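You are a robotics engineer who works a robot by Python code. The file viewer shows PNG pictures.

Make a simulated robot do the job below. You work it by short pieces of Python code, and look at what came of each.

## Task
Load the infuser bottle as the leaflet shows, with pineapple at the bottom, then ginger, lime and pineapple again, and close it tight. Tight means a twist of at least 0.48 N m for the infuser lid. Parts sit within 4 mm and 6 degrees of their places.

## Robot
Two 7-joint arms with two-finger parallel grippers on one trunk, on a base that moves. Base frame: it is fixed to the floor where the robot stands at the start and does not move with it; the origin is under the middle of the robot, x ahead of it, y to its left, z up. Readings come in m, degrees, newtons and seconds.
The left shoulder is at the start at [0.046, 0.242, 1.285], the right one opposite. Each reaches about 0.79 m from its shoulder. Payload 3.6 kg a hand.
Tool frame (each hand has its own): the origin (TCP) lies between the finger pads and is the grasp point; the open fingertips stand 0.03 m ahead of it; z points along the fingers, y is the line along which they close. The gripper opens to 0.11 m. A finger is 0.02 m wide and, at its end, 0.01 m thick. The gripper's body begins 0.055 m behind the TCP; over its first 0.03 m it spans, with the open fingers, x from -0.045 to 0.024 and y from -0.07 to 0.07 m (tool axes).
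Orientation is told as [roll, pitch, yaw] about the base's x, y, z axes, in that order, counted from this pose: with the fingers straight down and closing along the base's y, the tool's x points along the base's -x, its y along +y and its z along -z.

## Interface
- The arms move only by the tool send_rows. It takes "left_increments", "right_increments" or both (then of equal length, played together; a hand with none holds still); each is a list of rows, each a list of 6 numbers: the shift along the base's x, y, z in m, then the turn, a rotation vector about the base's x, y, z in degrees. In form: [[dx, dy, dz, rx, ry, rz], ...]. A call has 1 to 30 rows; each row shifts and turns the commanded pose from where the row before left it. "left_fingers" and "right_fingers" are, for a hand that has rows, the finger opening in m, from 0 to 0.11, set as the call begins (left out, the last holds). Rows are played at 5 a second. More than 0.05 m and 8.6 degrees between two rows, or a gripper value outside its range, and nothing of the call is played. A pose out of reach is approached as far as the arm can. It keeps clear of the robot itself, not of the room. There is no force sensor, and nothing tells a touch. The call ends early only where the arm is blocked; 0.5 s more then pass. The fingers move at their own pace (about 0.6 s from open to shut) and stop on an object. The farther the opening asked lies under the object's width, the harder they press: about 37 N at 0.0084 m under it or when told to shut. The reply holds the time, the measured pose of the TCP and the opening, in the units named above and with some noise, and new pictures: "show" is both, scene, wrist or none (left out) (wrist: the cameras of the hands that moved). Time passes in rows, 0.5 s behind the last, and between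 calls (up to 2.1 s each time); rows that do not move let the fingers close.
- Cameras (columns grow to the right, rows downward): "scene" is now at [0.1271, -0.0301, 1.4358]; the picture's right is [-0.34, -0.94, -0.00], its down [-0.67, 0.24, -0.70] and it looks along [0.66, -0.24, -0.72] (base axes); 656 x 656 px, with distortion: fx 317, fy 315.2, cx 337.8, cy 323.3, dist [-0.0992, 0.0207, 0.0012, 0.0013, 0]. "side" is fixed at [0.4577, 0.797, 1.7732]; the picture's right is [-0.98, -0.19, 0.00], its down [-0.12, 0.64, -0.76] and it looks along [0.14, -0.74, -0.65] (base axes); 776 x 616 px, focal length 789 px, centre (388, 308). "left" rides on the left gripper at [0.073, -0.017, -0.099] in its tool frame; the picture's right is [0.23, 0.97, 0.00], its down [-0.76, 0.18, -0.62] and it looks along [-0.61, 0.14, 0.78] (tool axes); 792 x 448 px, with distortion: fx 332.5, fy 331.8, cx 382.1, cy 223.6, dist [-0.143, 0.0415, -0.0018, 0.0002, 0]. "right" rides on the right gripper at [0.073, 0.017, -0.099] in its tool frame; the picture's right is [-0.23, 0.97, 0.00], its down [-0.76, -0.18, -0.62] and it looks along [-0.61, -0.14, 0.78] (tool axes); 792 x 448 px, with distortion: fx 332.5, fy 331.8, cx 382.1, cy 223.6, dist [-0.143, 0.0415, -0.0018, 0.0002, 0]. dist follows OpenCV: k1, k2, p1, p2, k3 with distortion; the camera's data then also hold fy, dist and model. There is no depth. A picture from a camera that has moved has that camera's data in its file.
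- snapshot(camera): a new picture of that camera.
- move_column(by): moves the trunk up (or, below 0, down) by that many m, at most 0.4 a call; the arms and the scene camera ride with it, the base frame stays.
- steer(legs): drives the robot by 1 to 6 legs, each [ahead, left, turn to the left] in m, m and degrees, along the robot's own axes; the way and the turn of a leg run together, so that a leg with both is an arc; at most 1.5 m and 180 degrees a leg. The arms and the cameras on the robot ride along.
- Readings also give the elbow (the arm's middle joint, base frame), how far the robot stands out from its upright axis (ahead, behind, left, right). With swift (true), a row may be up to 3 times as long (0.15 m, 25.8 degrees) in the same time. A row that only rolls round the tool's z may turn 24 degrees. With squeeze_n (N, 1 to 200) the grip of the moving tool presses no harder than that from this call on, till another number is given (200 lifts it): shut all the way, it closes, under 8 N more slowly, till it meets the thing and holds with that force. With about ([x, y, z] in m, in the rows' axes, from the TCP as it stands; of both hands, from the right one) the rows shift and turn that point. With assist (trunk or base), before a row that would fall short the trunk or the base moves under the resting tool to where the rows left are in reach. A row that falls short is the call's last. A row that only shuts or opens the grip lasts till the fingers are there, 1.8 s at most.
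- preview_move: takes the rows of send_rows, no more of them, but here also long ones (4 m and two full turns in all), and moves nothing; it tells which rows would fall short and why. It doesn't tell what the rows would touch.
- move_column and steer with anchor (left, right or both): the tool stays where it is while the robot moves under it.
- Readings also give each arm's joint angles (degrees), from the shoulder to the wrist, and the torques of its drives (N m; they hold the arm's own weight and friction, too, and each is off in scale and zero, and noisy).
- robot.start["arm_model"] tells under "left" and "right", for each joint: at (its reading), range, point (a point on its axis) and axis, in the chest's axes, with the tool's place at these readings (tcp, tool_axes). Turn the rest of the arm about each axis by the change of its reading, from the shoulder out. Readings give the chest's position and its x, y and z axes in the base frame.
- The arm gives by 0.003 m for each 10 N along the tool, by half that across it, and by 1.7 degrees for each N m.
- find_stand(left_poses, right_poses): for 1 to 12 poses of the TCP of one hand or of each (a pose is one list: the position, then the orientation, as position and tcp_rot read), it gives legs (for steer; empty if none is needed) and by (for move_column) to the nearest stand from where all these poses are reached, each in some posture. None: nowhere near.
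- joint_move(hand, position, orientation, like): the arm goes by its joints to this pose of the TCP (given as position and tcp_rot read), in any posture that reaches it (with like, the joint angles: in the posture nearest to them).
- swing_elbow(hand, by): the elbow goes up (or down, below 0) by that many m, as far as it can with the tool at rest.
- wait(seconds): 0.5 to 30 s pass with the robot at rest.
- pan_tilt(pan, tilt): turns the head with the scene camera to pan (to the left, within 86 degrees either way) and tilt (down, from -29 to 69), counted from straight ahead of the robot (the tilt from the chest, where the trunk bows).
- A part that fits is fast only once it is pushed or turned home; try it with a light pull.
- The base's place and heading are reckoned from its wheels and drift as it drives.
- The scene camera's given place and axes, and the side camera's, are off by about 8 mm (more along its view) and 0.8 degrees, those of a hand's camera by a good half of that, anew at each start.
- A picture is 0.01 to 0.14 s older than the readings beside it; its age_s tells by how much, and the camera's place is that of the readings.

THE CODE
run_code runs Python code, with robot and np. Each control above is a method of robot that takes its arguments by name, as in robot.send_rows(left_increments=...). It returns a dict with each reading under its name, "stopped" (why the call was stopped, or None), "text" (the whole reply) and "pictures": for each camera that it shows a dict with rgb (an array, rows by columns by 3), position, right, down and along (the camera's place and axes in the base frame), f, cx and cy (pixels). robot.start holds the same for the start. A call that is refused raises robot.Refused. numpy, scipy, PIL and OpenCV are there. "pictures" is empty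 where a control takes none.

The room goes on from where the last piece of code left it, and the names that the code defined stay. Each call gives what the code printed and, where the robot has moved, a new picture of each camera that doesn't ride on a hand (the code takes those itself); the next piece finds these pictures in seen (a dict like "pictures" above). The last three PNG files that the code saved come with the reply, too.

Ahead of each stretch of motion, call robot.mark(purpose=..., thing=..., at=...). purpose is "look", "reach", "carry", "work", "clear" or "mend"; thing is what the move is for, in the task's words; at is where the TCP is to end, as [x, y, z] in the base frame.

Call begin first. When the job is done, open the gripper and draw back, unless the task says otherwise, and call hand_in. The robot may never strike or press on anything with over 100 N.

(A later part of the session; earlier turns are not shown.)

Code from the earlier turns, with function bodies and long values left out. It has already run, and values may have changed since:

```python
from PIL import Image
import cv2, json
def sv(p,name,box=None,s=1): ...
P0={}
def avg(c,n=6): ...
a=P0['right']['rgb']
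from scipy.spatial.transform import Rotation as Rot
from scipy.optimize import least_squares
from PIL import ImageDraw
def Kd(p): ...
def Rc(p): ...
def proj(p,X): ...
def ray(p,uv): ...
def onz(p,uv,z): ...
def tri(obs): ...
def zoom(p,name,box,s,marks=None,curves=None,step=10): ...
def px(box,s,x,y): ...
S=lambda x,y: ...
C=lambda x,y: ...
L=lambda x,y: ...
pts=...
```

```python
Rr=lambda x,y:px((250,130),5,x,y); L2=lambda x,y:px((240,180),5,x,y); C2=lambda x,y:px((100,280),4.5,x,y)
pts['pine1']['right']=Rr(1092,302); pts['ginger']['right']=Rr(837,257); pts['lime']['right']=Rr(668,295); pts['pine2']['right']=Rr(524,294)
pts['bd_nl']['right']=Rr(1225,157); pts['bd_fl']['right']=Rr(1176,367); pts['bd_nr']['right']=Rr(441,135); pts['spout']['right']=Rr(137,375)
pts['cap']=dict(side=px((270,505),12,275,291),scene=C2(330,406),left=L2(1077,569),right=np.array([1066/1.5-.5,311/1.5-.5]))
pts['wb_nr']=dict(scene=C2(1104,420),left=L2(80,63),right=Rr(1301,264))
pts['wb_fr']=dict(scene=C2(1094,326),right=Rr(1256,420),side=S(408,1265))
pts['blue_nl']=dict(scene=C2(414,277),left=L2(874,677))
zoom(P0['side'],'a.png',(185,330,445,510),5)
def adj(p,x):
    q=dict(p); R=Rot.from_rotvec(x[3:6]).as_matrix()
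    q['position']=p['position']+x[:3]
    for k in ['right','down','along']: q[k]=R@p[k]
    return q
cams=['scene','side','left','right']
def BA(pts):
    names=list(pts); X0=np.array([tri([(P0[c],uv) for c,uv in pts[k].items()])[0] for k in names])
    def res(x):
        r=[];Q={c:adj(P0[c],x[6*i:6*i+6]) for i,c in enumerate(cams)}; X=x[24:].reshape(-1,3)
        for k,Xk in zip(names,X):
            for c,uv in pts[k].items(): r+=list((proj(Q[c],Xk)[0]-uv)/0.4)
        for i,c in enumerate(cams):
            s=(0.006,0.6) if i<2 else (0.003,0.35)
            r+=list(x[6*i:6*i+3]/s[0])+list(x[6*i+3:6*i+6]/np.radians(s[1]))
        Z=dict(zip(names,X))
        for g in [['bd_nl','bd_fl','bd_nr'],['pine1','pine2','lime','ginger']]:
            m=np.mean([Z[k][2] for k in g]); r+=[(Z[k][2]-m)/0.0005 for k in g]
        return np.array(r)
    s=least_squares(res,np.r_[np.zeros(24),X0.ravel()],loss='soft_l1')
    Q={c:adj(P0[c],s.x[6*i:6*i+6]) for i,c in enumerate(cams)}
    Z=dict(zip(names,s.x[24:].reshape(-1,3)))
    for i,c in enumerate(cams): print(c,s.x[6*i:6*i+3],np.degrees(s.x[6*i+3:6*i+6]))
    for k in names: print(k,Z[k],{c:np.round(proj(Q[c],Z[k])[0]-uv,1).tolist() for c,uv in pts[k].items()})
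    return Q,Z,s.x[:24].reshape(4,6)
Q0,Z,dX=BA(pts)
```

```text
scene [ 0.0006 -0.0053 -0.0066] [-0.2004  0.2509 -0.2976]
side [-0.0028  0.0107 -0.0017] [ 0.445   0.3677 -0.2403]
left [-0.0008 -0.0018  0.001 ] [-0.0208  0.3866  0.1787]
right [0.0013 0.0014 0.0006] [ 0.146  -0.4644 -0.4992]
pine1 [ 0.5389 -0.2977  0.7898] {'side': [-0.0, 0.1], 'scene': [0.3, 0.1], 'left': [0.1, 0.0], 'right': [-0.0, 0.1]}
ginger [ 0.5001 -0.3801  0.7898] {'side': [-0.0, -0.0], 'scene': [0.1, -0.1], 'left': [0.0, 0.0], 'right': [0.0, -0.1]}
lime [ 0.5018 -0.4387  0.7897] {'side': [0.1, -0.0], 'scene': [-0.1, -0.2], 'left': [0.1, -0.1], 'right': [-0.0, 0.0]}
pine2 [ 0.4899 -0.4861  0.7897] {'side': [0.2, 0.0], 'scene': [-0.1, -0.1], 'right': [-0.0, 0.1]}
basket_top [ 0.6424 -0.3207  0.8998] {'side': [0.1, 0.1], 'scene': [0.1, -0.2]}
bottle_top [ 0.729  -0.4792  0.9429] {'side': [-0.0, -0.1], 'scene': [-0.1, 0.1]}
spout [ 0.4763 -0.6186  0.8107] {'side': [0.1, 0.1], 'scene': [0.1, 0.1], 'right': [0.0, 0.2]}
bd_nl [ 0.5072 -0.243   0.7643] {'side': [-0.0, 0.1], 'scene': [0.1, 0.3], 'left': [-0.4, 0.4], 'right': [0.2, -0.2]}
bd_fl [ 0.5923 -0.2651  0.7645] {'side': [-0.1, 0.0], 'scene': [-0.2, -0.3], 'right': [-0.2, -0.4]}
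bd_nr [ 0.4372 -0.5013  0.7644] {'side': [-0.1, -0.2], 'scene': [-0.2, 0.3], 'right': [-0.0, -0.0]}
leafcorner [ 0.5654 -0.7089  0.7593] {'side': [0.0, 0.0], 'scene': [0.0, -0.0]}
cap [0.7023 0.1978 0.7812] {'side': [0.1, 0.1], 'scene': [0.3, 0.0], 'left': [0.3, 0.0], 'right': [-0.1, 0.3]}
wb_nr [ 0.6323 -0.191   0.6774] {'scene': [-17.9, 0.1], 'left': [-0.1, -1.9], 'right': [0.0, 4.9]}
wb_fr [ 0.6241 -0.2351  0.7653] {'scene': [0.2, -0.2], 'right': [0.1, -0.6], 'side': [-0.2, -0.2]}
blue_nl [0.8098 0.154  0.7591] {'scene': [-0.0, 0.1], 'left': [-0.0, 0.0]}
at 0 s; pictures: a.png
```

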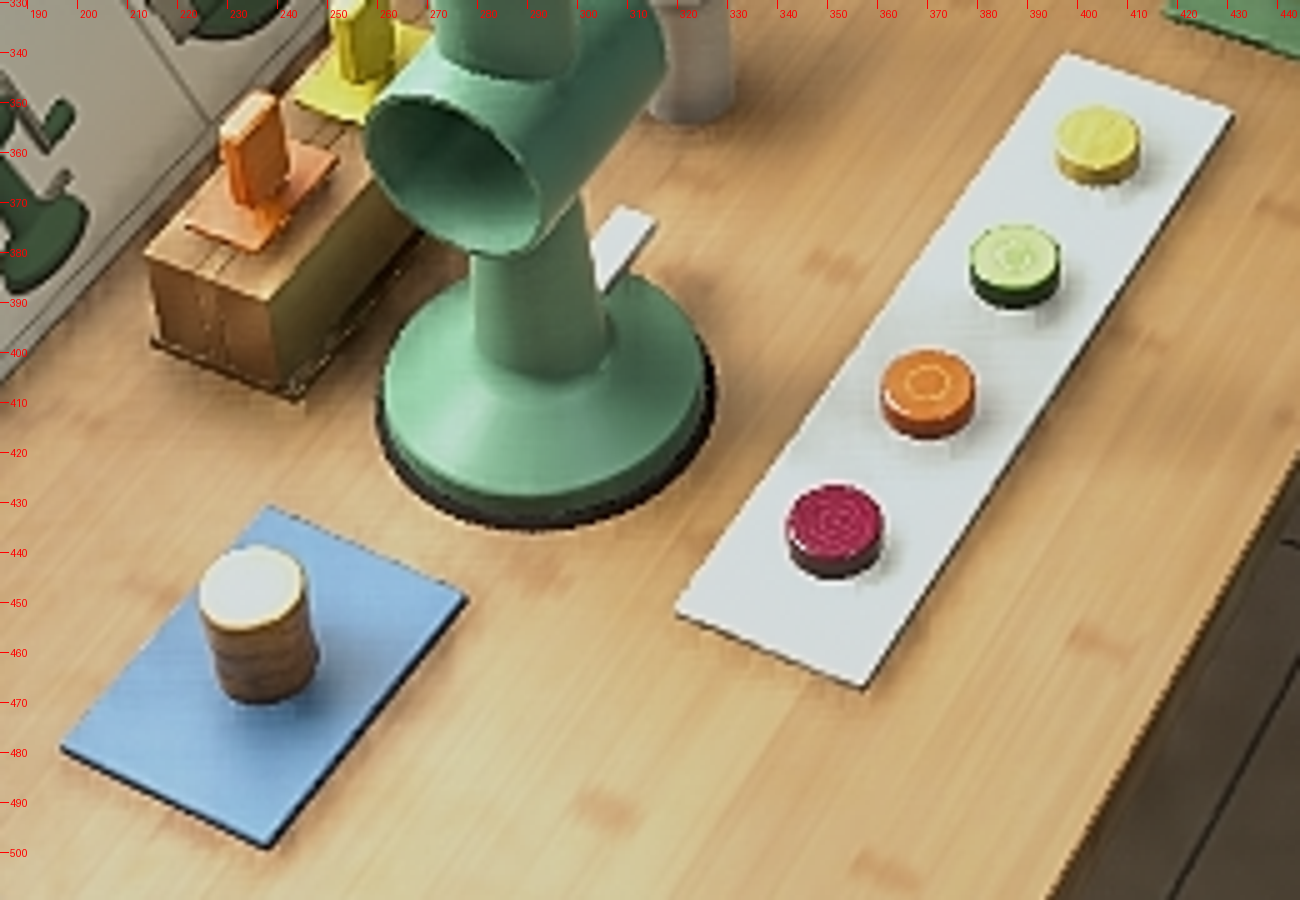

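```python
S3=lambda x,y:px((185,330),5,x,y)
pts['wb_nr']=dict(scene=C2(1104,420),right=Rr(1301,264),side=S3(1233,113))
pts['blue_nl']['side']=S3(267,845)
pts['wb_nl']=dict(side=S3(863,685),left=L2(758,347))
pts['carrot']=dict(side=S3(929,385),left=L2(405,318))
Q0,Z,dX=BA(pts)
def circ(c,r,z=None,n=48):
    t=np.linspace(0,2*np.pi,n,endpoint=False); z=c[2] if z is None else z
    return np.stack([c[0]+r*np.cos(t),c[1]+r*np.sin(t),np.full(n,z)],1)
zt=0.760
def model():
    m=[]
    for k in ['pine1','pine2','lime','ginger']: m+=[circ(Z[k],.0178,n=24),circ(Z[k],.0178,0.7645,n=24)]
    b=Z['basket_top']; m+=[circ(b,.0245),circ(b,.0205),circ(b,.029,b[2]-.015),circ(b,.024,zt)]
    b=Z['bottle_top']; m+=[circ(b,.030),circ(b,.034,zt),circ(b,.034,b[2]-.03)]
    b=Z['spout']; m+=[circ(b,.009,n=16),circ(b,.035,zt),circ(b,.035,zt+.035)]
    return m
zoom(Q0['side'],'a.png',(340,160,530,350),7,curves=[proj(Q0['side'],c) for c in model()])
zoom(Q0['scene'],'b.png',(350,240,520,400),8,curves=[proj(Q0['scene'],c) for c in model()])
```

```text
scene [ 0.0007 -0.0053 -0.0075] [-0.2194  0.2408 -0.3642]
side [-0.0037  0.0099 -0.0019] [ 0.4622  0.2602 -0.3166]
left [-0.0017 -0.0014  0.0003] [-0.0467  0.2448  0.1114]
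right [0.0029 0.0011 0.0015] [ 0.2185 -0.2283 -0.5661]
pine1 [ 0.5384 -0.2978  0.7899] {'side': [-0.0, 0.1], 'scene': [0.2, 0.1], 'left': [0.1, -0.1], 'right': [-0.0, 0.1]}
ginger [ 0.4996 -0.3801  0.7898] {'side': [-0.1, -0.0], 'scene': [0.0, -0.1], 'left': [0.0, -0.0], 'right': [0.0, -0.1]}
lime [ 0.5012 -0.4387  0.7897] {'side': [0.1, -0.1], 'scene': [-0.1, -0.2], 'left': [0.0, -0.1], 'right': [-0.0, 0.1]}
pine2 [ 0.4892 -0.486   0.7897] {'side': [0.2, -0.0], 'scene': [-0.1, -0.0], 'right': [-0.0, 0.1]}
basket_top [ 0.6416 -0.3211  0.8998] {'side': [0.1, 0.2], 'scene': [0.1, -0.3]}
bottle_top [ 0.7278 -0.4794  0.9432] {'side': [-0.0, -0.1], 'scene': [-0.0, 0.1]}
spout [ 0.4754 -0.6183  0.8107] {'side': [0.0, 0.1], 'scene': [0.1, 0.1], 'right': [0.0, 0.2]}
bd_nl [ 0.5068 -0.2431  0.7643] {'side': [-0.1, 0.1], 'scene': [-0.1, 0.3], 'left': [-0.4, 0.3], 'right': [0.2, -0.2]}
bd_fl [ 0.5918 -0.2654  0.7645] {'side': [-0.0, 0.0], 'scene': [-0.3, -0.3], 'right': [-0.2, -0.3]}
bd_nr [ 0.4365 -0.5012  0.7644] {'side': [-0.1, -0.3], 'scene': [-0.2, 0.3], 'right': [-0.0, -0.0]}
leafcorner [ 0.5644 -0.7089  0.7593] {'side': [0.0, 0.0], 'scene': [0.0, -0.0]}
cap [0.7023 0.1971 0.7814] {'side': [0.1, 0.1], 'scene': [0.1, -0.1], 'left': [0.1, -0.1], 'right': [-0.1, 0.4]}
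wb_nr [ 0.5584 -0.2171  0.7634] {'scene': [0.2, 0.1], 'right': [0.1, 0.2], 'side': [0.0, 0.1]}
wb_fr [ 0.6236 -0.2355  0.7654] {'scene': [0.1, -0.2], 'right': [0.1, -0.5], 'side': [-0.2, -0.1]}
blue_nl [0.8022 0.1509 0.7654] {'scene': [-0.0, 0.3], 'left': [0.1, -0.1], 'side': [-0.1, -0.2]}
wb_nl [0.6369 0.0593 0.7644] {'side': [0.1, 0.1], 'left': [-0.1, 0.1]}
carrot [ 0.6392 -0.0568  0.7771] {'side': [-0.1, -0.1], 'left': [0.1, -0.1]}
at 0 s; pictures: a.png, b.png
```

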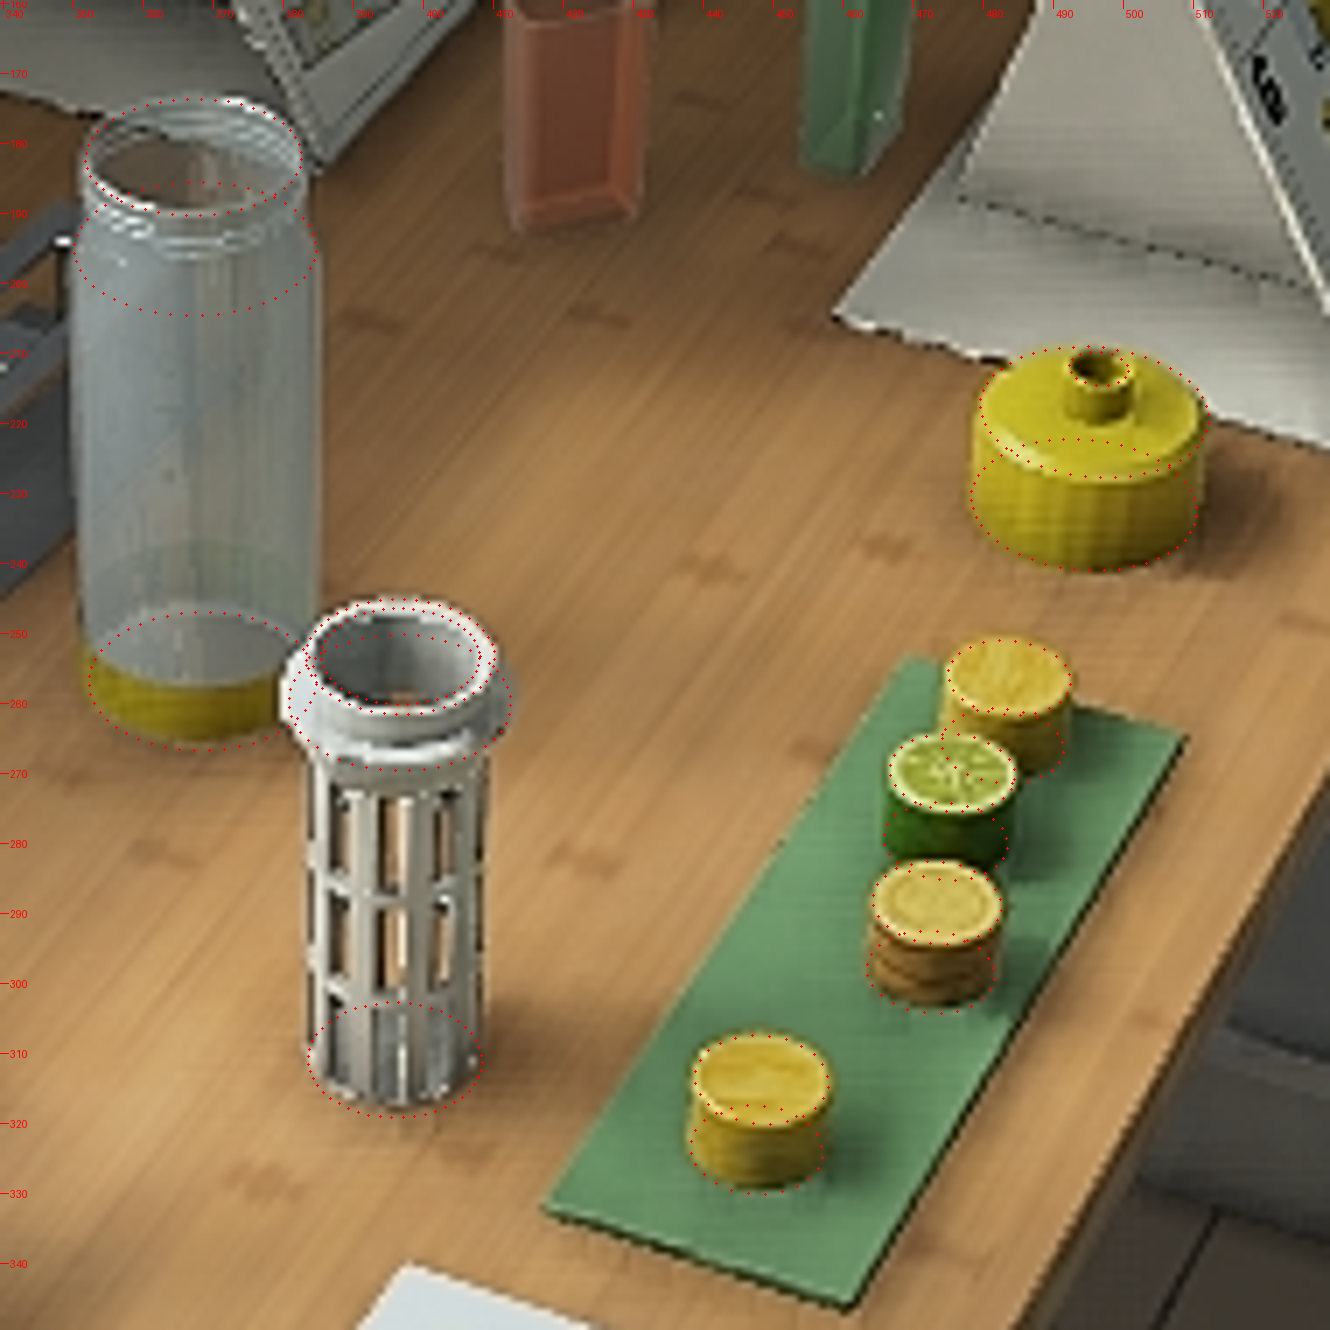

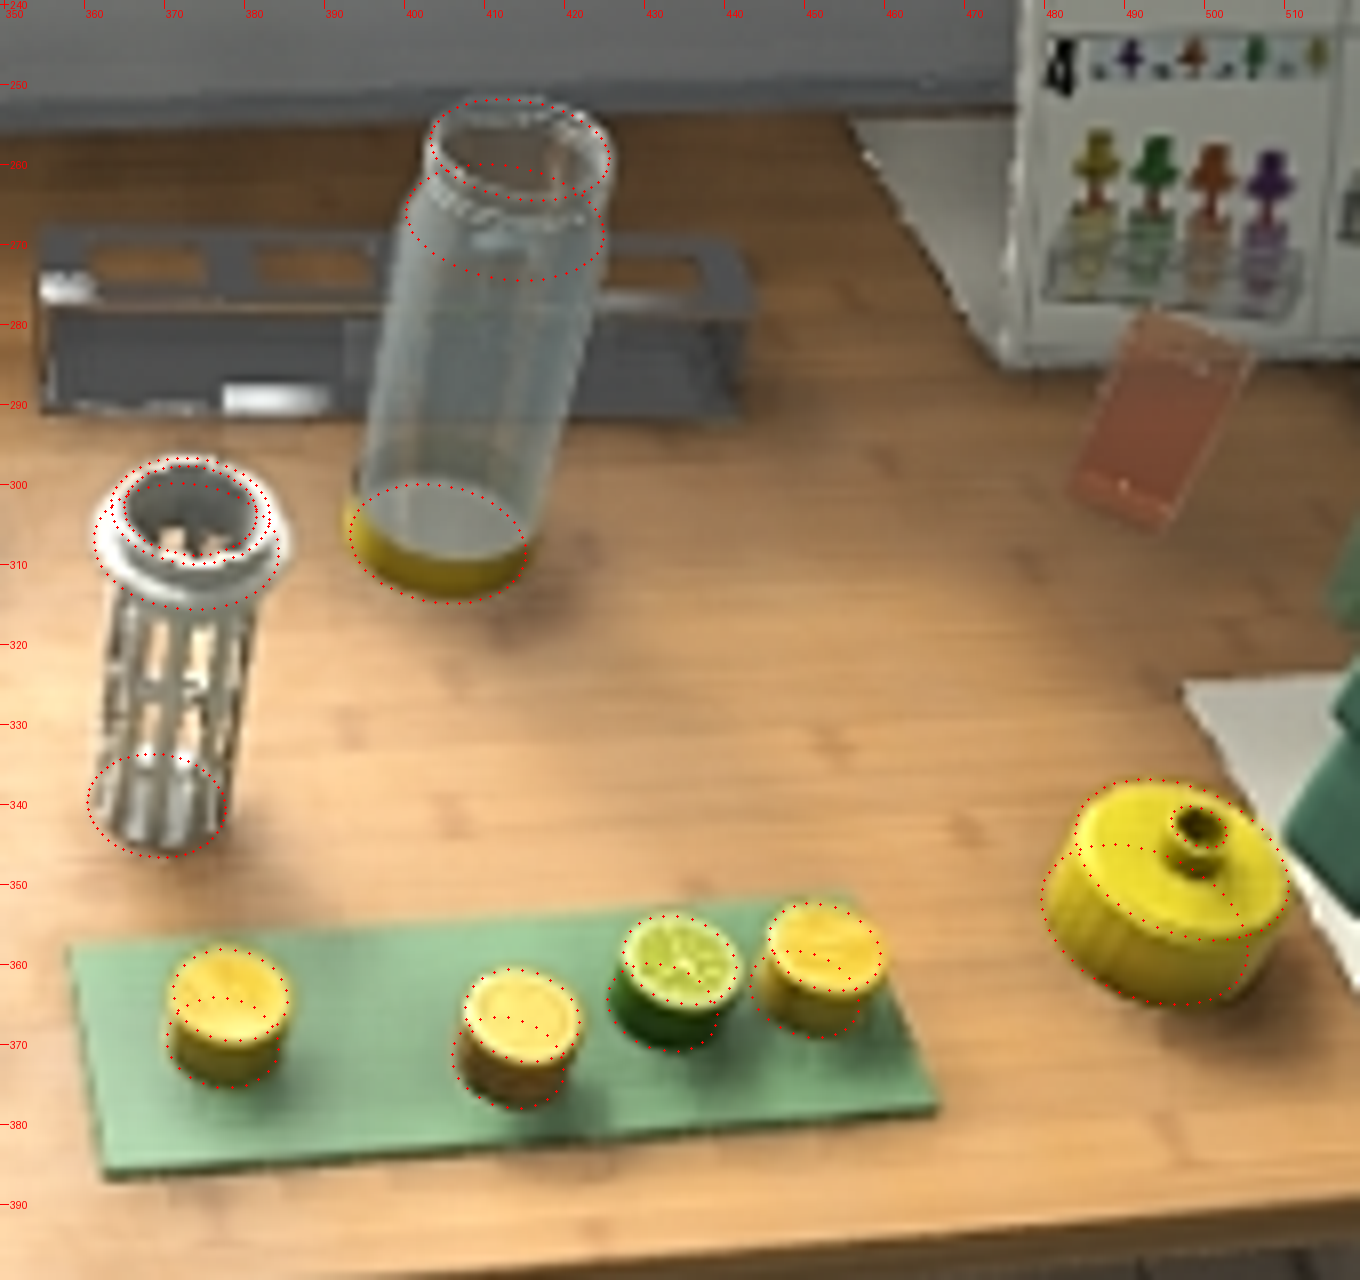

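```python
AM=robot.start['arm_model']
R0=np.diag([-1.,1,-1])
def Rof(rpy): return Rot.from_euler('xyz',rpy,degrees=True).as_matrix()@R0
def rpyof(R): return Rot.from_matrix(R@R0.T).as_euler('xyz',degrees=True)
def fk(h,q,full=False):
    m=AM[h]; R=np.eye(3); t=np.zeros(3); P=[]
    for i in range(7):
        a=np.array(m['axis'][i]); a=a/np.linalg.norm(a); p=np.array(m['point'][i])
        P.append(R@p+t)
        Ri=Rot.from_rotvec(a*np.radians(q[i]-m['at'][i])).as_matrix()
        t=t+R@(p-Ri@p); R=R@Ri
    out=(R@np.array(m['tcp'])+t, R@np.array(m['tool_axes']).T)
    return out+(np.array(P),) if full else out
def side_R(az,pitch):
    a,p=np.radians([az,pitch]); z=np.array([np.cos(a)*np.cos(p),np.sin(a)*np.cos(p),-np.sin(p)])
    x=np.array([np.cos(a)*np.sin(p),np.sin(a)*np.sin(p),np.cos(p)]); return np.stack([x,np.cross(z,x),z],1)
B=Z['bottle_top']
rp=[[*Z['basket_top'][:2],0.92,0,0,-75],[*Z['basket_top'][:2],1.11,0,0,-75],[B[0],B[1],1.12,0,0,-75],[B[0],B[1],.96,0,0,-75],
 [*Z['pine1'][:2],0.80,0,0,-75],[*Z['pine2'][:2],0.80,0,0,-75],[*Z['spout'][:2],0.79,0,0,-30]]
lp=[[B[0],B[1],0.85,*rpyof(side_R(-55,25))]]
lp2=[[B[0],B[1],1.03,0,0,0],[*Z['cap'][:2],0.79,0,0,0]]
f=lambda L:[[float(v) for v in p] for p in L]
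for a,b in [(None,rp),(lp,rp),(lp+lp2[:1],rp),(lp+lp2,rp),(lp2,None)]:
    kw={}
    if a: kw['left_poses']=f(a)
    if b: kw['right_poses']=f(b)
    r=robot.find_stand(**kw); print(r if r is None else r.get('text'))
sv(P0['side'],'a.png',(520,140,776,616),2.5)
```

```text
legs: [[0.225, -0.15, 0.0]]
by: 0.0
legs: None
by: None
legs: None
by: None
legs: None
by: None
legs: [[0.3, -0.375, 0.0]]
by: -0.2
at 0 s; pictures: scene, side, a.png
```

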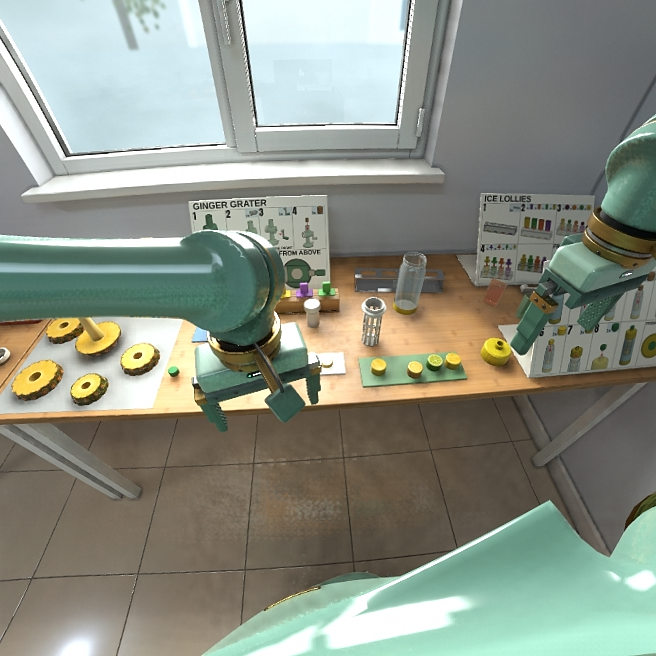

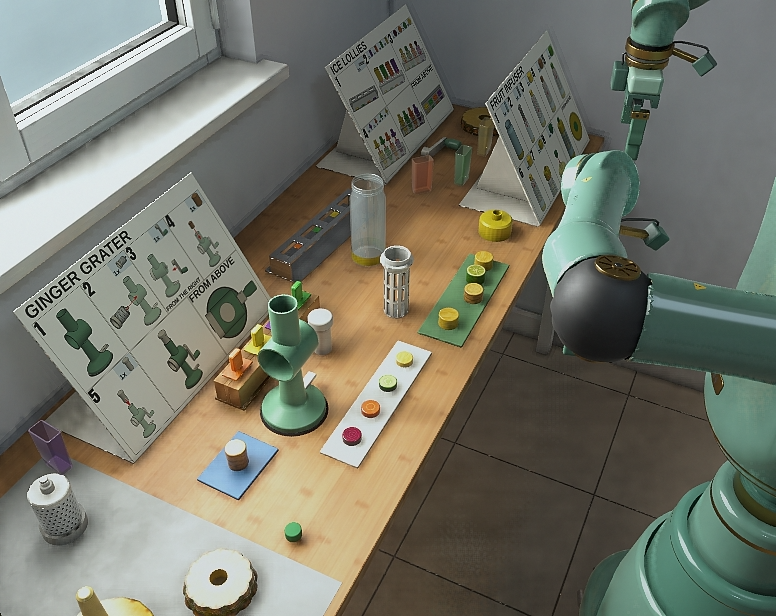

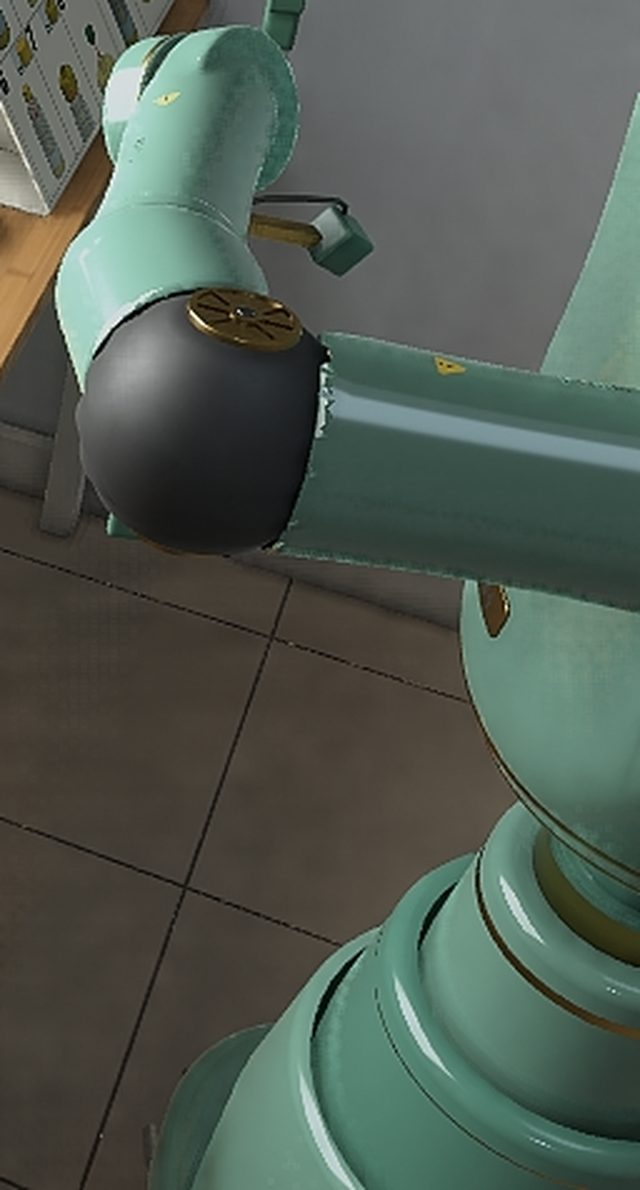

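```python
p=Q0['side']
for xy in [(148,1170),(180,1075),(200,1180),(260,1035),(310,970),(380,925),(420,880),(478,850),(520,800),(480,740),(460,620),(545,370),(635,100)]:
    uv=px((520,140),2.5,*xy); v=ray(p,uv); o=p['position']
    t=-(o[:2]@v[:2])/(v[:2]@v[:2]); X=o+t*v; print(xy,X,np.hypot(*X[:2]))
th=np.radians(-15.2); U=np.array([np.cos(th),np.sin(th),0]); V=np.array([-np.sin(th),np.cos(th),0])
uvz=lambda X:np.array([X@U,X@V,X[2]])
print('edge',[uvz(onz(p,q,0.761)) for q in [(343,601),(420,455),(520,283)]])
print('grater base',onz(p,(294,410),0.77),uvz(onz(p,(294,410),0.77)))
gb=onz(p,(294,410),0.77)
for z in [0.9,0.93,0.96,0.99]: print(z,proj(p,[gb[0],gb[1],z]))
def T2(a,b):
    X,e=tri([(Q0['side'],a),(Q0['scene'],b)]); return X,uvz(X),e
print('pusher top',T2((320,316),C2(954,106)))
print('green stick',T2((299,283),C2(1018,12)))
print('lolly stand near-left top',T2((290,262),C(40,305)))
print('leaf bottom-left',T2(px((320,20),3.5,767,718),px((340,230),4.5,847,662)))
X,e=tri([(Q0['side'],px((320,20),3.5,580,290)),(Q0['scene'],px((340,230),4.5,918,140))]);print('leaf top-left',X,uvz(X),e)
print('orange mould',T2((421,159),C(1195,340)))
print('leg right foot',onz(Q0['scene'],(540,462),0),uvz(onz(Q0['scene'],(540,462),0)),'left',uvz(onz(Q0['scene'],(133,493),0)))
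for k in Z: print(k,uvz(Z[k]))
zoom(Q0['side'],'a.png',(200,200,440,450),5)
```

```text
(148, 1170) [ 0.2115 -0.0592  0.2479] 0.21962276633969272
(180, 1075) [ 0.2106 -0.0592  0.394 ] 0.21878786042341758
(200, 1180) [ 0.1705 -0.056   0.2516] 0.17946154735273073
(260, 1035) [ 0.1655 -0.0554  0.4698] 0.17451788521820885
(310, 970) [ 0.1492 -0.0529  0.5626] 0.15833639384998777
(380, 925) [ 0.1185 -0.0466  0.6344] 0.12737156244338613
(420, 880) [ 0.1068 -0.0436  0.6924] 0.11540811447156923
(478, 850) [ 0.0835 -0.0367  0.7398] 0.09116030877755495
(520, 800) [ 0.074  -0.0335  0.797 ] 0.08119310948356767
(480, 740) [ 0.1065 -0.0435  0.835 ] 0.11505556121987054
(460, 620) [ 0.1409 -0.0514  0.9265] 0.14998560826268928
(545, 370) [ 0.1464 -0.0524  1.1145] 0.1555385893355049
(635, 100) [ 0.152  -0.0534  1.2771] 0.1610787845886397
edge [array([0.5144, 0.4313, 0.761 ]), array([0.5203, 0.1579, 0.761 ]), array([ 0.5138, -0.326 ,  0.761 ])]
grater base [ 0.7644 -0.0317  0.77  ] [0.746  0.1698 0.77  ]
0.9 [[287.7309 354.7177]]
0.93 [[286.1578 340.8547]]
0.96 [[284.5327 326.5333]]
0.99 [[282.853  311.7302]]
pusher top (array([ 0.7562, -0.1928,  0.8415]), array([0.7803, 0.0123, 0.8415]), [[-0.1, -0.2], [-0.0, 0.2]])
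green stick (array([ 0.8091, -0.2525,  0.8599]), array([ 0.847 , -0.0315,  0.8599]), [[0.0, 0.1], [0.0, -0.1]])
lolly stand near-left top (array([ 0.861 , -0.3657,  0.8114]), array([ 0.9267, -0.1272,  0.8114]), [[0.4, 1.1], [0.2, -0.7]])
leaf bottom-left (array([ 0.3812, -0.6585,  0.7623]), array([ 0.5405, -0.5355,  0.7623]), [[0.1, 0.1], [0.1, -0.1]])
leaf top-left [ 0.5244 -0.697   1.0223] [ 0.6888 -0.5352  1.0223] [[0.0, -0.1], [-0.0, 0.1]]
orange mould (array([ 0.6615, -0.7625,  0.8369]), array([ 0.8383, -0.5624,  0.8369]), [[-0.0, -0.1], [0.0, 0.0]])
leg right foot [ 0.2713 -1.0831  0.    ] [ 0.5458 -0.974   0.    ] left [ 0.5649  0.8404 -0.    ]
pine1 [ 0.5977 -0.1462  0.7899]
ginger [ 0.5818 -0.2358  0.7898]
lime [ 0.5987 -0.292   0.7897]
pine2 [ 0.5995 -0.3408  0.7897]
basket_top [ 0.7033 -0.1416  0.8998]
bottle_top [ 0.8281 -0.2718  0.9432]
spout [ 0.6209 -0.4721  0.8107]
bd_nl [ 0.5528 -0.1017  0.7643]
bd_fl [ 0.6407 -0.101   0.7645]
bd_nr [ 0.5526 -0.3692  0.7644]
leafcorner [ 0.7305 -0.5361  0.7593]
cap [0.6261 0.3743 0.7814]
wb_nr [ 0.5958 -0.0631  0.7634]
wb_fr [ 0.6635 -0.0637  0.7654]
blue_nl [0.7346 0.356  0.7654]
wb_nl [0.5991 0.2242 0.7644]
carrot [0.6317 0.1128 0.7771]
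at 0 s; pictures: a.png
```

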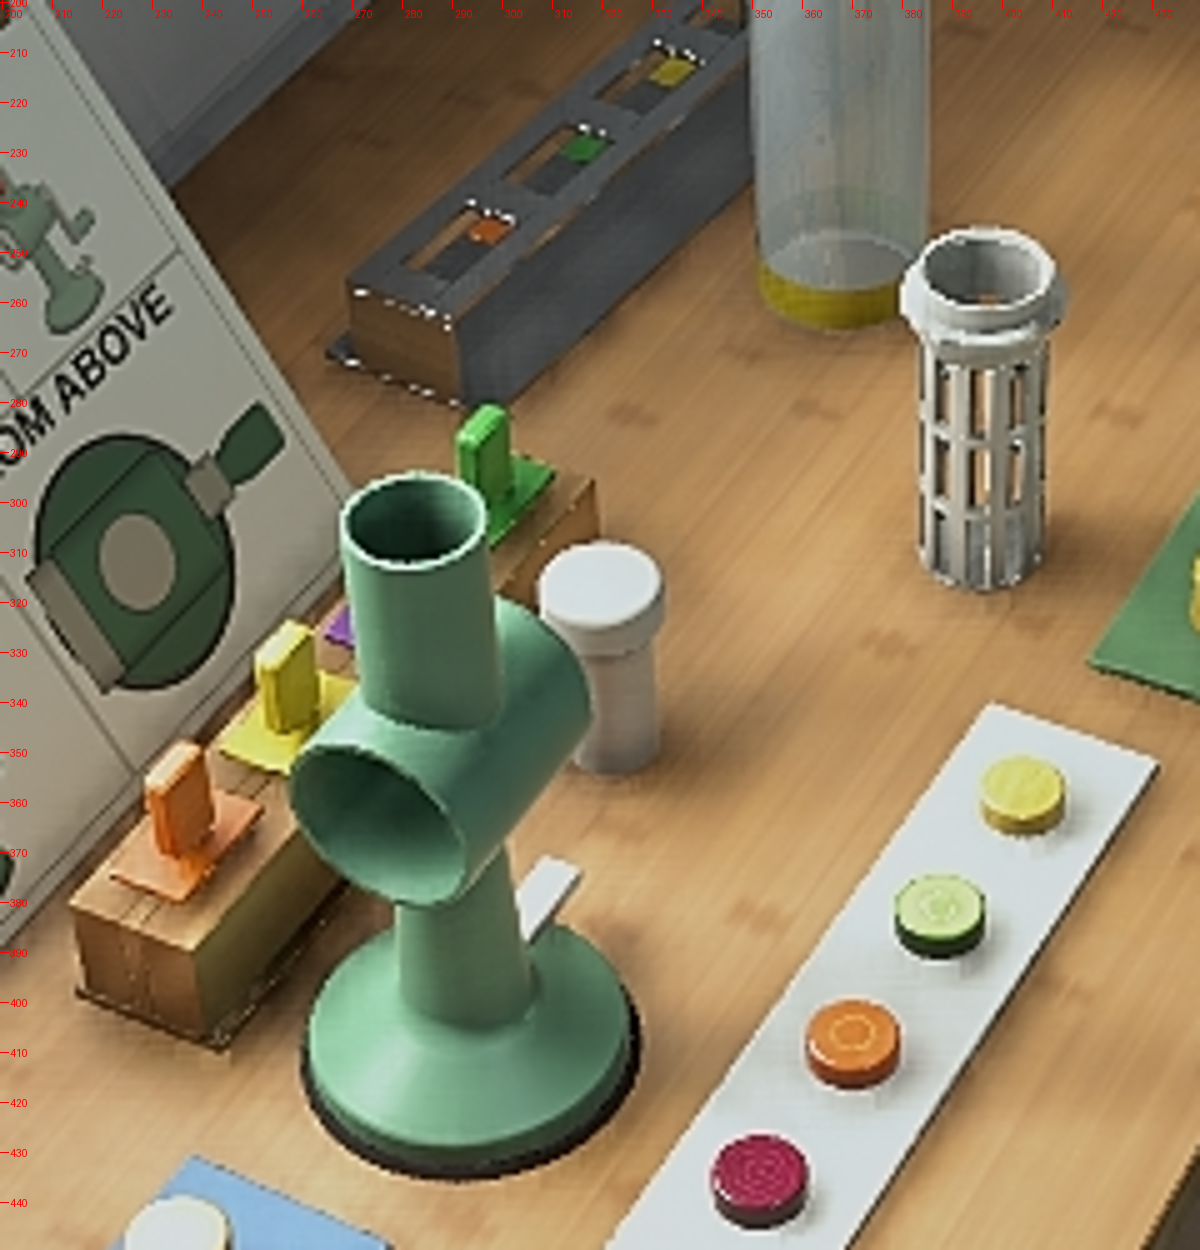

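```python
def fkJ(h,q):
    m=AM[h]; R=np.eye(3); t=np.zeros(3); P=[];A=[]
    for i in range(7):
        a=AX[h][i]; p=PT[h][i]
        P.append(R@p+t); A.append(R@a)
        an=np.radians(q[i]-m['at'][i]); K=KX[h][i]; Ri=np.eye(3)+np.sin(an)*K+(1-np.cos(an))*K@K
        t=t+R@(p-Ri@p); R=R@Ri
    X=R@np.array(m['tcp'])+t; P=np.array(P);A=np.array(A)
    J=np.vstack([np.cross(A,X-P).T,A.T])
    return X,R@TA[h],J,P
AX={h:np.array([np.array(a)/np.linalg.norm(a) for a in AM[h]['axis']]) for h in AM}
PT={h:np.array(AM[h]['point']) for h in AM}
KX={h:[np.array([[0,-a[2],a[1]],[a[2],0,-a[0]],[-a[1],a[0],0]]) for a in AX[h]] for h in AM}
TA={h:Rot.from_matrix(np.array(AM[h]['tool_axes']).T).as_matrix() for h in AM}
LIM=np.array(AM['left']['range'])
def ik(h,X,R,q0,ch,it=60):
    cp,cR=ch; Xc=cR.T@(np.array(X)-cp); Rc_=cR.T@R; q=np.array(q0,float)
    for k in range(it):
        x,r,J,P=fkJ(h,q); e=np.r_[Xc-x,0.2*Rot.from_matrix(Rc_@r.T).as_rotvec()]
        if np.linalg.norm(e)<3e-4: break
        J=J.copy(); J[3:]*=0.2; w=np.ones(7)
        for _ in range(2):
            Jw=J*w; dq=w*(Jw.T@np.linalg.solve(Jw@Jw.T+1e-4*np.eye(6),e))
            w=np.where(((q<=LIM[:,0]+1e-6)&(dq<0))|((q>=LIM[:,1]-1e-6)&(dq>0)),0,w)
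        dq=np.degrees(dq); dq*=min(1,15/max(1e-9,abs(dq).max()))
        q=np.clip(q+dq,LIM[:,0],LIM[:,1])
    return q,np.linalg.norm(e),(cR@P.T).T+cp
def chest(u,v,hd,dz=0,bow=4.2):
    Rz=Rot.from_euler('z',hd,degrees=True).as_matrix(); Ry=Rot.from_euler('y',bow,degrees=True).as_matrix()
    return u*U+v*V+Rz@(np.array([0,0,.923+dz])+Ry@np.array([0,0,.365])),Rz@Ry
def path_ik(h,poses,q0,ch,n=8,verbose=True):
    q=np.array(q0,float); x,r,_,_=fkJ(h,q); X=ch[1]@x+ch[0]; R=ch[1]@r; out=[]
    for name,Xt,Rt in poses:
        rv=Rot.from_matrix(Rt@R.T).as_rotvec(); em=0
        for s in np.linspace(0,1,n+1)[1:]:
            q,e,P=ik(h,X+(np.array(Xt)-X)*s,Rot.from_rotvec(rv*s).as_matrix()@R,q,ch); em=max(em,e)
        X=np.array(Xt);R=Rt; out.append((name,q,e))
        if verbose: print(f'{name:10s}',np.round(q),f'e={e:.4f} max {em:.4f}','elbow',uvz(P[3]).round(2),'d=%.3f'%np.linalg.norm(P[5]-P[1]))
    return out
qL=robot.start['left_joint angles']; qR=robot.start['right_joint angles']
yw=lambda a:Rof([0,0,a])
at=lambda k,z:np.array([Z[k][0],Z[k][1],z])
for st in [(0.30,-0.22,-15,-0.08)]:
    ch=chest(*st); print(st)
    path_ik('right',[('bask',at('basket_top',.92),yw(-75)),('baskup',at('basket_top',1.11),yw(-75)),('bot',at('bottle_top',1.12),yw(-75)),('bot',at('bottle_top',.97),yw(-75)),('p2',at('pine2',.8),yw(-75)),('p1',at('pine1',.8),yw(-75)),('lid',at('spout',.79),yw(-30)),('bot',at('bottle_top',.96),yw(-30)),('bot',at('bottle_top',.96),yw(-180)),('bot',at('bottle_top',.96),yw(-320))],qR,ch)
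    for az,pi in [(-55,25),(-55,40),(-70,30)]:
        path_ik('left',[('pre',at('bottle_top',.85)-0.1*side_R(az,pi)[:,2],side_R(az,pi)),('hold',at('bottle_top',.85),side_R(az,pi))],qL,ch)
    path_ik('left',[('cap',at('cap',.79),yw(0)),('up',at('bottle_top',1.02),yw(-30))],qL,ch)
```

```text
(0.3, -0.22, -15, -0.08)
bask       [-66. 147.  58. 121. -95.  43. -51.] e=0.1753 max 0.1753 elbow [ 0.61 -0.61  1.28] d=0.326
baskup     [ -66.  147.   91.  115. -103.   80.  -52.] e=0.1431 max 0.1843 elbow [ 0.6  -0.61  1.33] d=0.364
bot        [ -66.  147.   79.   96. -100.   87.  -82.] e=0.1249 max 0.1596 elbow [ 0.61 -0.61  1.3 ] d=0.450
bot        [-66. 147.  59. 103. -95.  59. -71.] e=0.1003 max 0.1401 elbow [ 0.61 -0.61  1.29] d=0.419
p2         [ -66.  147.   29.  132. -127.   36.  -27.] e=0.0937 max 0.0937 elbow [ 0.61 -0.62  1.27] d=0.300
p1         [ -66.  147.   43.  132. -113.   30.  -29.] e=0.2228 max 0.2228 elbow [ 0.61 -0.61  1.28] d=0.277
lid        [ -66.  147.   14.  123. -129.   29.  -75.] e=0.0351 max 0.1944 elbow [ 0.61 -0.62  1.27] d=0.337
bot        [ -66.  147.   58.  104.  -95.   57. -116.] e=0.1033 max 0.1033 elbow [ 0.61 -0.61  1.28] d=0.417
bot        [-66. 147.  58. 104. -95.  57.  34.] e=0.1032 max 0.1033 elbow [ 0.61 -0.61  1.28] d=0.417
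bot        [-66. 147.  58. 104. -96.  57. 172.] e=0.1037 max 0.1037 elbow [ 0.61 -0.61  1.28] d=0.417
pre        [  3.  -4. -21. 112.  35. -59. 171.] e=0.0000 max 0.0001 elbow [ 0.36 -0.01  0.89] d=0.386
hold       [ 16. -10. -23.  85.  31. -44. 165.] e=0.0000 max 0.0003 elbow [ 0.43 -0.04  0.91] d=0.482
pre        [  7. -23. -12. 112.  31. -90. 172.] e=0.0038 max 0.0038 elbow [ 0.39 -0.11  0.92] d=0.386
hold       [ 18. -22. -13.  85.  24. -68. 169.] e=0.0000 max 0.0019 elbow [ 0.44 -0.1   0.93] d=0.482
pre        [ 17.  11. -27. 106.  60. -67. 172.] e=0.0000 max 0.0002 elbow [0.44 0.07 0.91] d=0.408
hold       [ 25.  -1. -30.  81.  54. -54. 160.] e=0.0000 max 0.0000 elbow [0.48 0.   0.92] d=0.494
cap        [  73.   81. -111.   78.  112.  -57.   25.] e=0.0000 max 0.0003 elbow [0.41 0.33 1.17] d=0.504
up         [  98.   -7.  -97.   52.  131. -104.   76.] e=0.0001 max 0.0003 elbow [ 0.65 -0.04  1.22] d=0.565
at 0 s; pictures: none, as the robot has not moved
```

```python
MID=LIM.mean(1); HR=(LIM[:,1]-LIM[:,0])/2
def ik(h,X,R,q0,ch,it=80):
    cp,cR=ch; Xc=cR.T@(np.array(X)-cp); Rc_=cR.T@R; q=np.array(q0,float)
    for k in range(it):
        x,r,J,P=fkJ(h,q); e=np.r_[Xc-x,0.2*Rot.from_matrix(Rc_@r.T).as_rotvec()]
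        if np.linalg.norm(e)<3e-4 and k>25: break
        J=J.copy(); J[3:]*=0.2; w=np.ones(7)
        for _ in range(2):
            Jw=J*w; Ji=Jw.T@np.linalg.inv(Jw@Jw.T+1e-4*np.eye(6)); dq=w*(Ji@e)
            if k<22:
                n=np.linalg.svd(J)[2][-1]; g=-((q-MID)/HR)**5; dq=dq+n*np.clip(0.3*(n@g),-.05,.05)
            w=np.where(((q<=LIM[:,0]+1e-6)&(dq<0))|((q>=LIM[:,1]-1e-6)&(dq>0)),0,w)
        dq=np.degrees(dq); dq*=min(1,10/max(1e-9,abs(dq).max()))
        q=np.clip(q+dq,LIM[:,0],LIM[:,1])
    return q,np.linalg.norm(e),(cR@P.T).T+cp
for st in [(0.30,-0.22,-15,-0.08),(0.28,-0.17,-15,-0.0),(0.28,-0.2,-15,-0.12)]:
    ch=chest(*st); print(st)
    path_ik('right',[('bask',at('basket_top',.92),yw(-75)),('baskup',at('basket_top',1.11),yw(-75)),('bot',at('bottle_top',1.12),yw(-75)),('bot',at('bottle_top',.97),yw(-75)),('p2',at('pine2',.8),yw(-75)),('p1',at('pine1',.8),yw(-75)),('lid',at('spout',.79),yw(-30)),('bot',at('bottle_top',.96),yw(-30)),('bot',at('bottle_top',.96),yw(-180)),('bot',at('bottle_top',.96),yw(-320))],qR,ch)
    for az,pi in [(-55,25),(-70,30)]:
        path_ik('left',[('pre',at('bottle_top',.85)-0.1*side_R(az,pi)[:,2],side_R(az,pi)),('hold',at('bottle_top',.85),side_R(az,pi))],qL,ch)
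    path_ik('left',[('cap',at('cap',.79),yw(0)),('up',at('bottle_top',1.02),yw(-30))],qL,ch)
```

```text
(0.3, -0.22, -15, -0.08)
bask       [ -66.  147.   58.  125. -107.   45.  -39.] e=0.1750 max 0.1750 elbow [ 0.61 -0.61  1.28] d=0.344
baskup     [ -66.  147.   93.  111. -105.   86.  -47.] e=0.1752 max 0.2014 elbow [ 0.59 -0.61  1.33] d=0.388
bot        [ -66.  147.   82.   96. -102.   89.  -83.] e=0.1117 max 0.1544 elbow [ 0.61 -0.61  1.3 ] d=0.448
bot        [-66. 147.  59. 103. -95.  59. -71.] e=0.1003 max 0.1239 elbow [ 0.61 -0.61  1.29] d=0.419
p2         [ -66.  147.   29.  132. -127.   36.  -27.] e=0.0937 max 0.0937 elbow [ 0.61 -0.62  1.27] d=0.300
p1         [ -66.  147.   43.  133. -115.   31.  -28.] e=0.2223 max 0.2223 elbow [ 0.61 -0.61  1.28] d=0.281
lid        [ -66.  147.   14.  123. -129.   29.  -75.] e=0.0351 max 0.1941 elbow [ 0.61 -0.62  1.27] d=0.337
bot        [ -66.  147.   58.  104.  -95.   57. -116.] e=0.1033 max 0.1033 elbow [ 0.61 -0.61  1.28] d=0.417
bot        [-66. 147.  58. 104. -95.  57.  34.] e=0.1032 max 0.1033 elbow [ 0.61 -0.61  1.28] d=0.417
bot        [-66. 147.  58. 104. -96.  57. 172.] e=0.1037 max 0.1037 elbow [ 0.61 -0.61  1.28] d=0.417
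pre        [ -1. -16. -12. 112.  39. -65. 156.] e=0.0000 max 0.0000 elbow [ 0.35 -0.07  0.91] d=0.386
hold       [ 13. -19. -13.  85.  33. -48. 152.] e=0.0000 max 0.0000 elbow [ 0.42 -0.08  0.92] d=0.482
pre        [ 11.  -9.  -9. 106.  59. -84. 158.] e=0.0000 max 0.0000 elbow [ 0.41 -0.03  0.9 ] d=0.408
hold       [ 21. -11. -17.  81.  52. -63. 150.] e=0.0000 max 0.0000 elbow [ 0.46 -0.04  0.92] d=0.494
cap        [ 32.  80. -62.  78. 106. -65.  28.] e=0.0000 max 0.0000 elbow [0.39 0.33 1.14] d=0.504
up         [  90.   -7.  -81.   52.  120. -117.   82.] e=0.0000 max 0.0000 elbow [ 0.65 -0.04  1.19] d=0.565
(0.28, -0.17, -15, -0.0)
bask       [ -66.  147.   46.  120. -101.   36.  -48.] e=0.1779 max 0.1779 elbow [ 0.59 -0.56  1.36] d=0.341
baskup     [ -66.  147.   85.  116. -110.   81.  -59.] e=0.1150 max 0.1659 elbow [ 0.59 -0.56  1.37] d=0.364
bot        [-66. 147.  67.  94. -97.  77. -86.] e=0.0639 max 0.1039 elbow [ 0.59 -0.56  1.37] d=0.452
bot        [-66. 147.  46. 101. -92.  46. -73.] e=0.1092 max 0.1092 elbow [ 0.59 -0.56  1.36] d=0.428
p2         [ -66.  147.   16.  124. -129.   23.  -25.] e=0.1296 max 0.1296 elbow [ 0.59 -0.57  1.35] d=0.326
p1         [ -66.  147.   32.  129. -119.   25.  -28.] e=0.2386 max 0.2386 elbow [ 0.59 -0.57  1.35] d=0.301
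lid        [ -66.  147.    4.  116. -131.   15.  -71.] e=0.0928 max 0.2139 elbow [ 0.58 -0.58  1.35] d=0.369
bot        [ -66.  147.   45.  101.  -92.   44. -117.] e=0.1139 max 0.1139 elbow [ 0.59 -0.56  1.36] d=0.426
bot        [-66. 147.  45. 101. -92.  44.  33.] e=0.1138 max 0.1139 elbow [ 0.59 -0.56  1.36] d=0.426
bot        [-66. 147.  45. 101. -93.  44. 172.] e=0.1140 max 0.1140 elbow [ 0.59 -0.56  1.36] d=0.426
pre        [  3. -16. -15.  89.  35. -43. 146.] e=0.0000 max 0.0000 elbow [ 0.35 -0.02  0.99] d=0.468
hold       [ 24. -19. -17.  52.  39. -22. 135.] e=0.0000 max 0.0000 elbow [ 0.45 -0.04  1.02] d=0.564
pre        [ 14.  -8. -17.  85.  54. -61. 146.] e=0.0000 max 0.0000 elbow [0.41 0.02 0.99] d=0.482
hold       [ 34.  -9. -35.  48.  64. -32. 135.] e=0.0000 max 0.0000 elbow [0.5  0.01 1.03] d=0.571
cap        [ 28.  66. -58.  70.  94. -63.  33.] e=0.0000 max 0.0000 elbow [0.4  0.35 1.16] d=0.525
up         [ 85. -23. -90.  23. 114. -98.  62.] e=0.0105 max 0.0105 elbow [ 0.6  -0.08  1.24] d=0.599
(0.28, -0.2, -15, -0.12)
bask       [ -66.  147.   62.  120. -100.   51.  -50.] e=0.1492 max 0.1492 elbow [ 0.59 -0.59  1.25] d=0.349
baskup     [ -66.  147.   93.  107. -101.   89.  -54.] e=0.1511 max 0.1903 elbow [ 0.57 -0.59  1.29] d=0.405
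bot        [ -66.  147.   91.   88. -109.  102.  -91.] e=0.0850 max 0.1422 elbow [ 0.58 -0.59  1.28] d=0.468
bot        [-66. 147.  64.  98. -95.  68. -79.] e=0.0866 max 0.1008 elbow [ 0.59 -0.59  1.25] d=0.438
p2         [ -66.  147.   33.  130. -121.   43.  -34.] e=0.0551 max 0.0740 elbow [ 0.59 -0.6   1.23] d=0.308
p1         [ -66.  147.   47.  131. -109.   36.  -35.] e=0.1857 max 0.1857 elbow [ 0.59 -0.59  1.24] d=0.290
lid        [ -66.  144.   20.  120. -119.   38.  -90.] e=0.0000 max 0.1572 elbow [ 0.58 -0.62  1.23] d=0.349
bot        [ -66.  147.   62.   98.  -95.   65. -123.] e=0.0888 max 0.0888 elbow [ 0.59 -0.59  1.25] d=0.437
bot        [-66. 147.  62.  98. -95.  65.  27.] e=0.0887 max 0.0888 elbow [ 0.59 -0.59  1.25] d=0.437
bot        [-66. 147.  62.  98. -95.  65. 167.] e=0.0887 max 0.0887 elbow [ 0.59 -0.59  1.25] d=0.437
pre        [  4. -20. -13. 112.  35. -71. 163.] e=0.0000 max 0.0000 elbow [ 0.36 -0.07  0.87] d=0.386
hold       [ 18. -22. -14.  84.  29. -52. 158.] e=0.0000 max 0.0000 elbow [ 0.42 -0.08  0.89] d=0.484
pre        [ 17. -12. -10. 105.  57. -90. 165.] e=0.0000 max 0.0000 elbow [ 0.42 -0.03  0.88] d=0.411
hold       [ 26. -14. -17.  80.  49. -66. 156.] e=0.0000 max 0.0000 elbow [ 0.46 -0.04  0.9 ] d=0.497
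cap        [ 40.  82. -64.  84. 106. -72.  36.] e=0.0000 max 0.0000 elbow [0.37 0.35 1.12] d=0.485
up         [  94.  -18.  -73.   30.  117. -122.   75.] e=0.0000 max 0.0000 elbow [ 0.61 -0.08  1.17] d=0.594
at 0 s; pictures: none, as the robot has not moved
```

```python
rng=np.random.default_rng(0)
def multi(h,X,R,ch,n=30):
    S_=[]
    for i in range(n):
        q,e,P=ik(h,X,R,MID+HR*rng.uniform(-.8,.8,7),ch,it=120)
        if e<1e-3:
            for _ in range(3): q,e,P=ik(h,X,R,q,ch)
            if e<1e-3 and not any(abs(q-s[0]).max()<20 for s in S_): S_.append((q,P))
    for q,P in S_: print(np.round(q),'elbow',uvz(P[3]).round(2))
    return S_
ch=chest(0.30,-0.22,-15,-0.08)
s=multi('right',at('basket_top',1.0),yw(-75),ch); print()
s=multi('right',at('basket_top',1.0),yw(0),ch)
```

```text
[  65.   -8.  -59.   86.  161.  163. -117.] elbow [ 0.62 -0.39  1.07]
[ 104.   -2. -104.   86. -106.   92.  -62.] elbow [ 0.65 -0.42  1.25]
[ 113.   -5. -114.   86.  134.  -79.  165.] elbow [ 0.64 -0.41  1.29]
[  76.   -3.  -73.   86.  120. -135. -166.] elbow [ 0.64 -0.42  1.12]

[  94.   -1.  -93.   86.  124. -105.  105.] elbow [ 0.66 -0.43  1.2 ]
[ 106.   -3. -106.   86. -103.   89. -136.] elbow [ 0.65 -0.42  1.26]
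[ 65.  -8. -59.  86. 160. 164. 167.] elbow [ 0.62 -0.39  1.07]
at 0 s; pictures: none, as the robot has not moved
```

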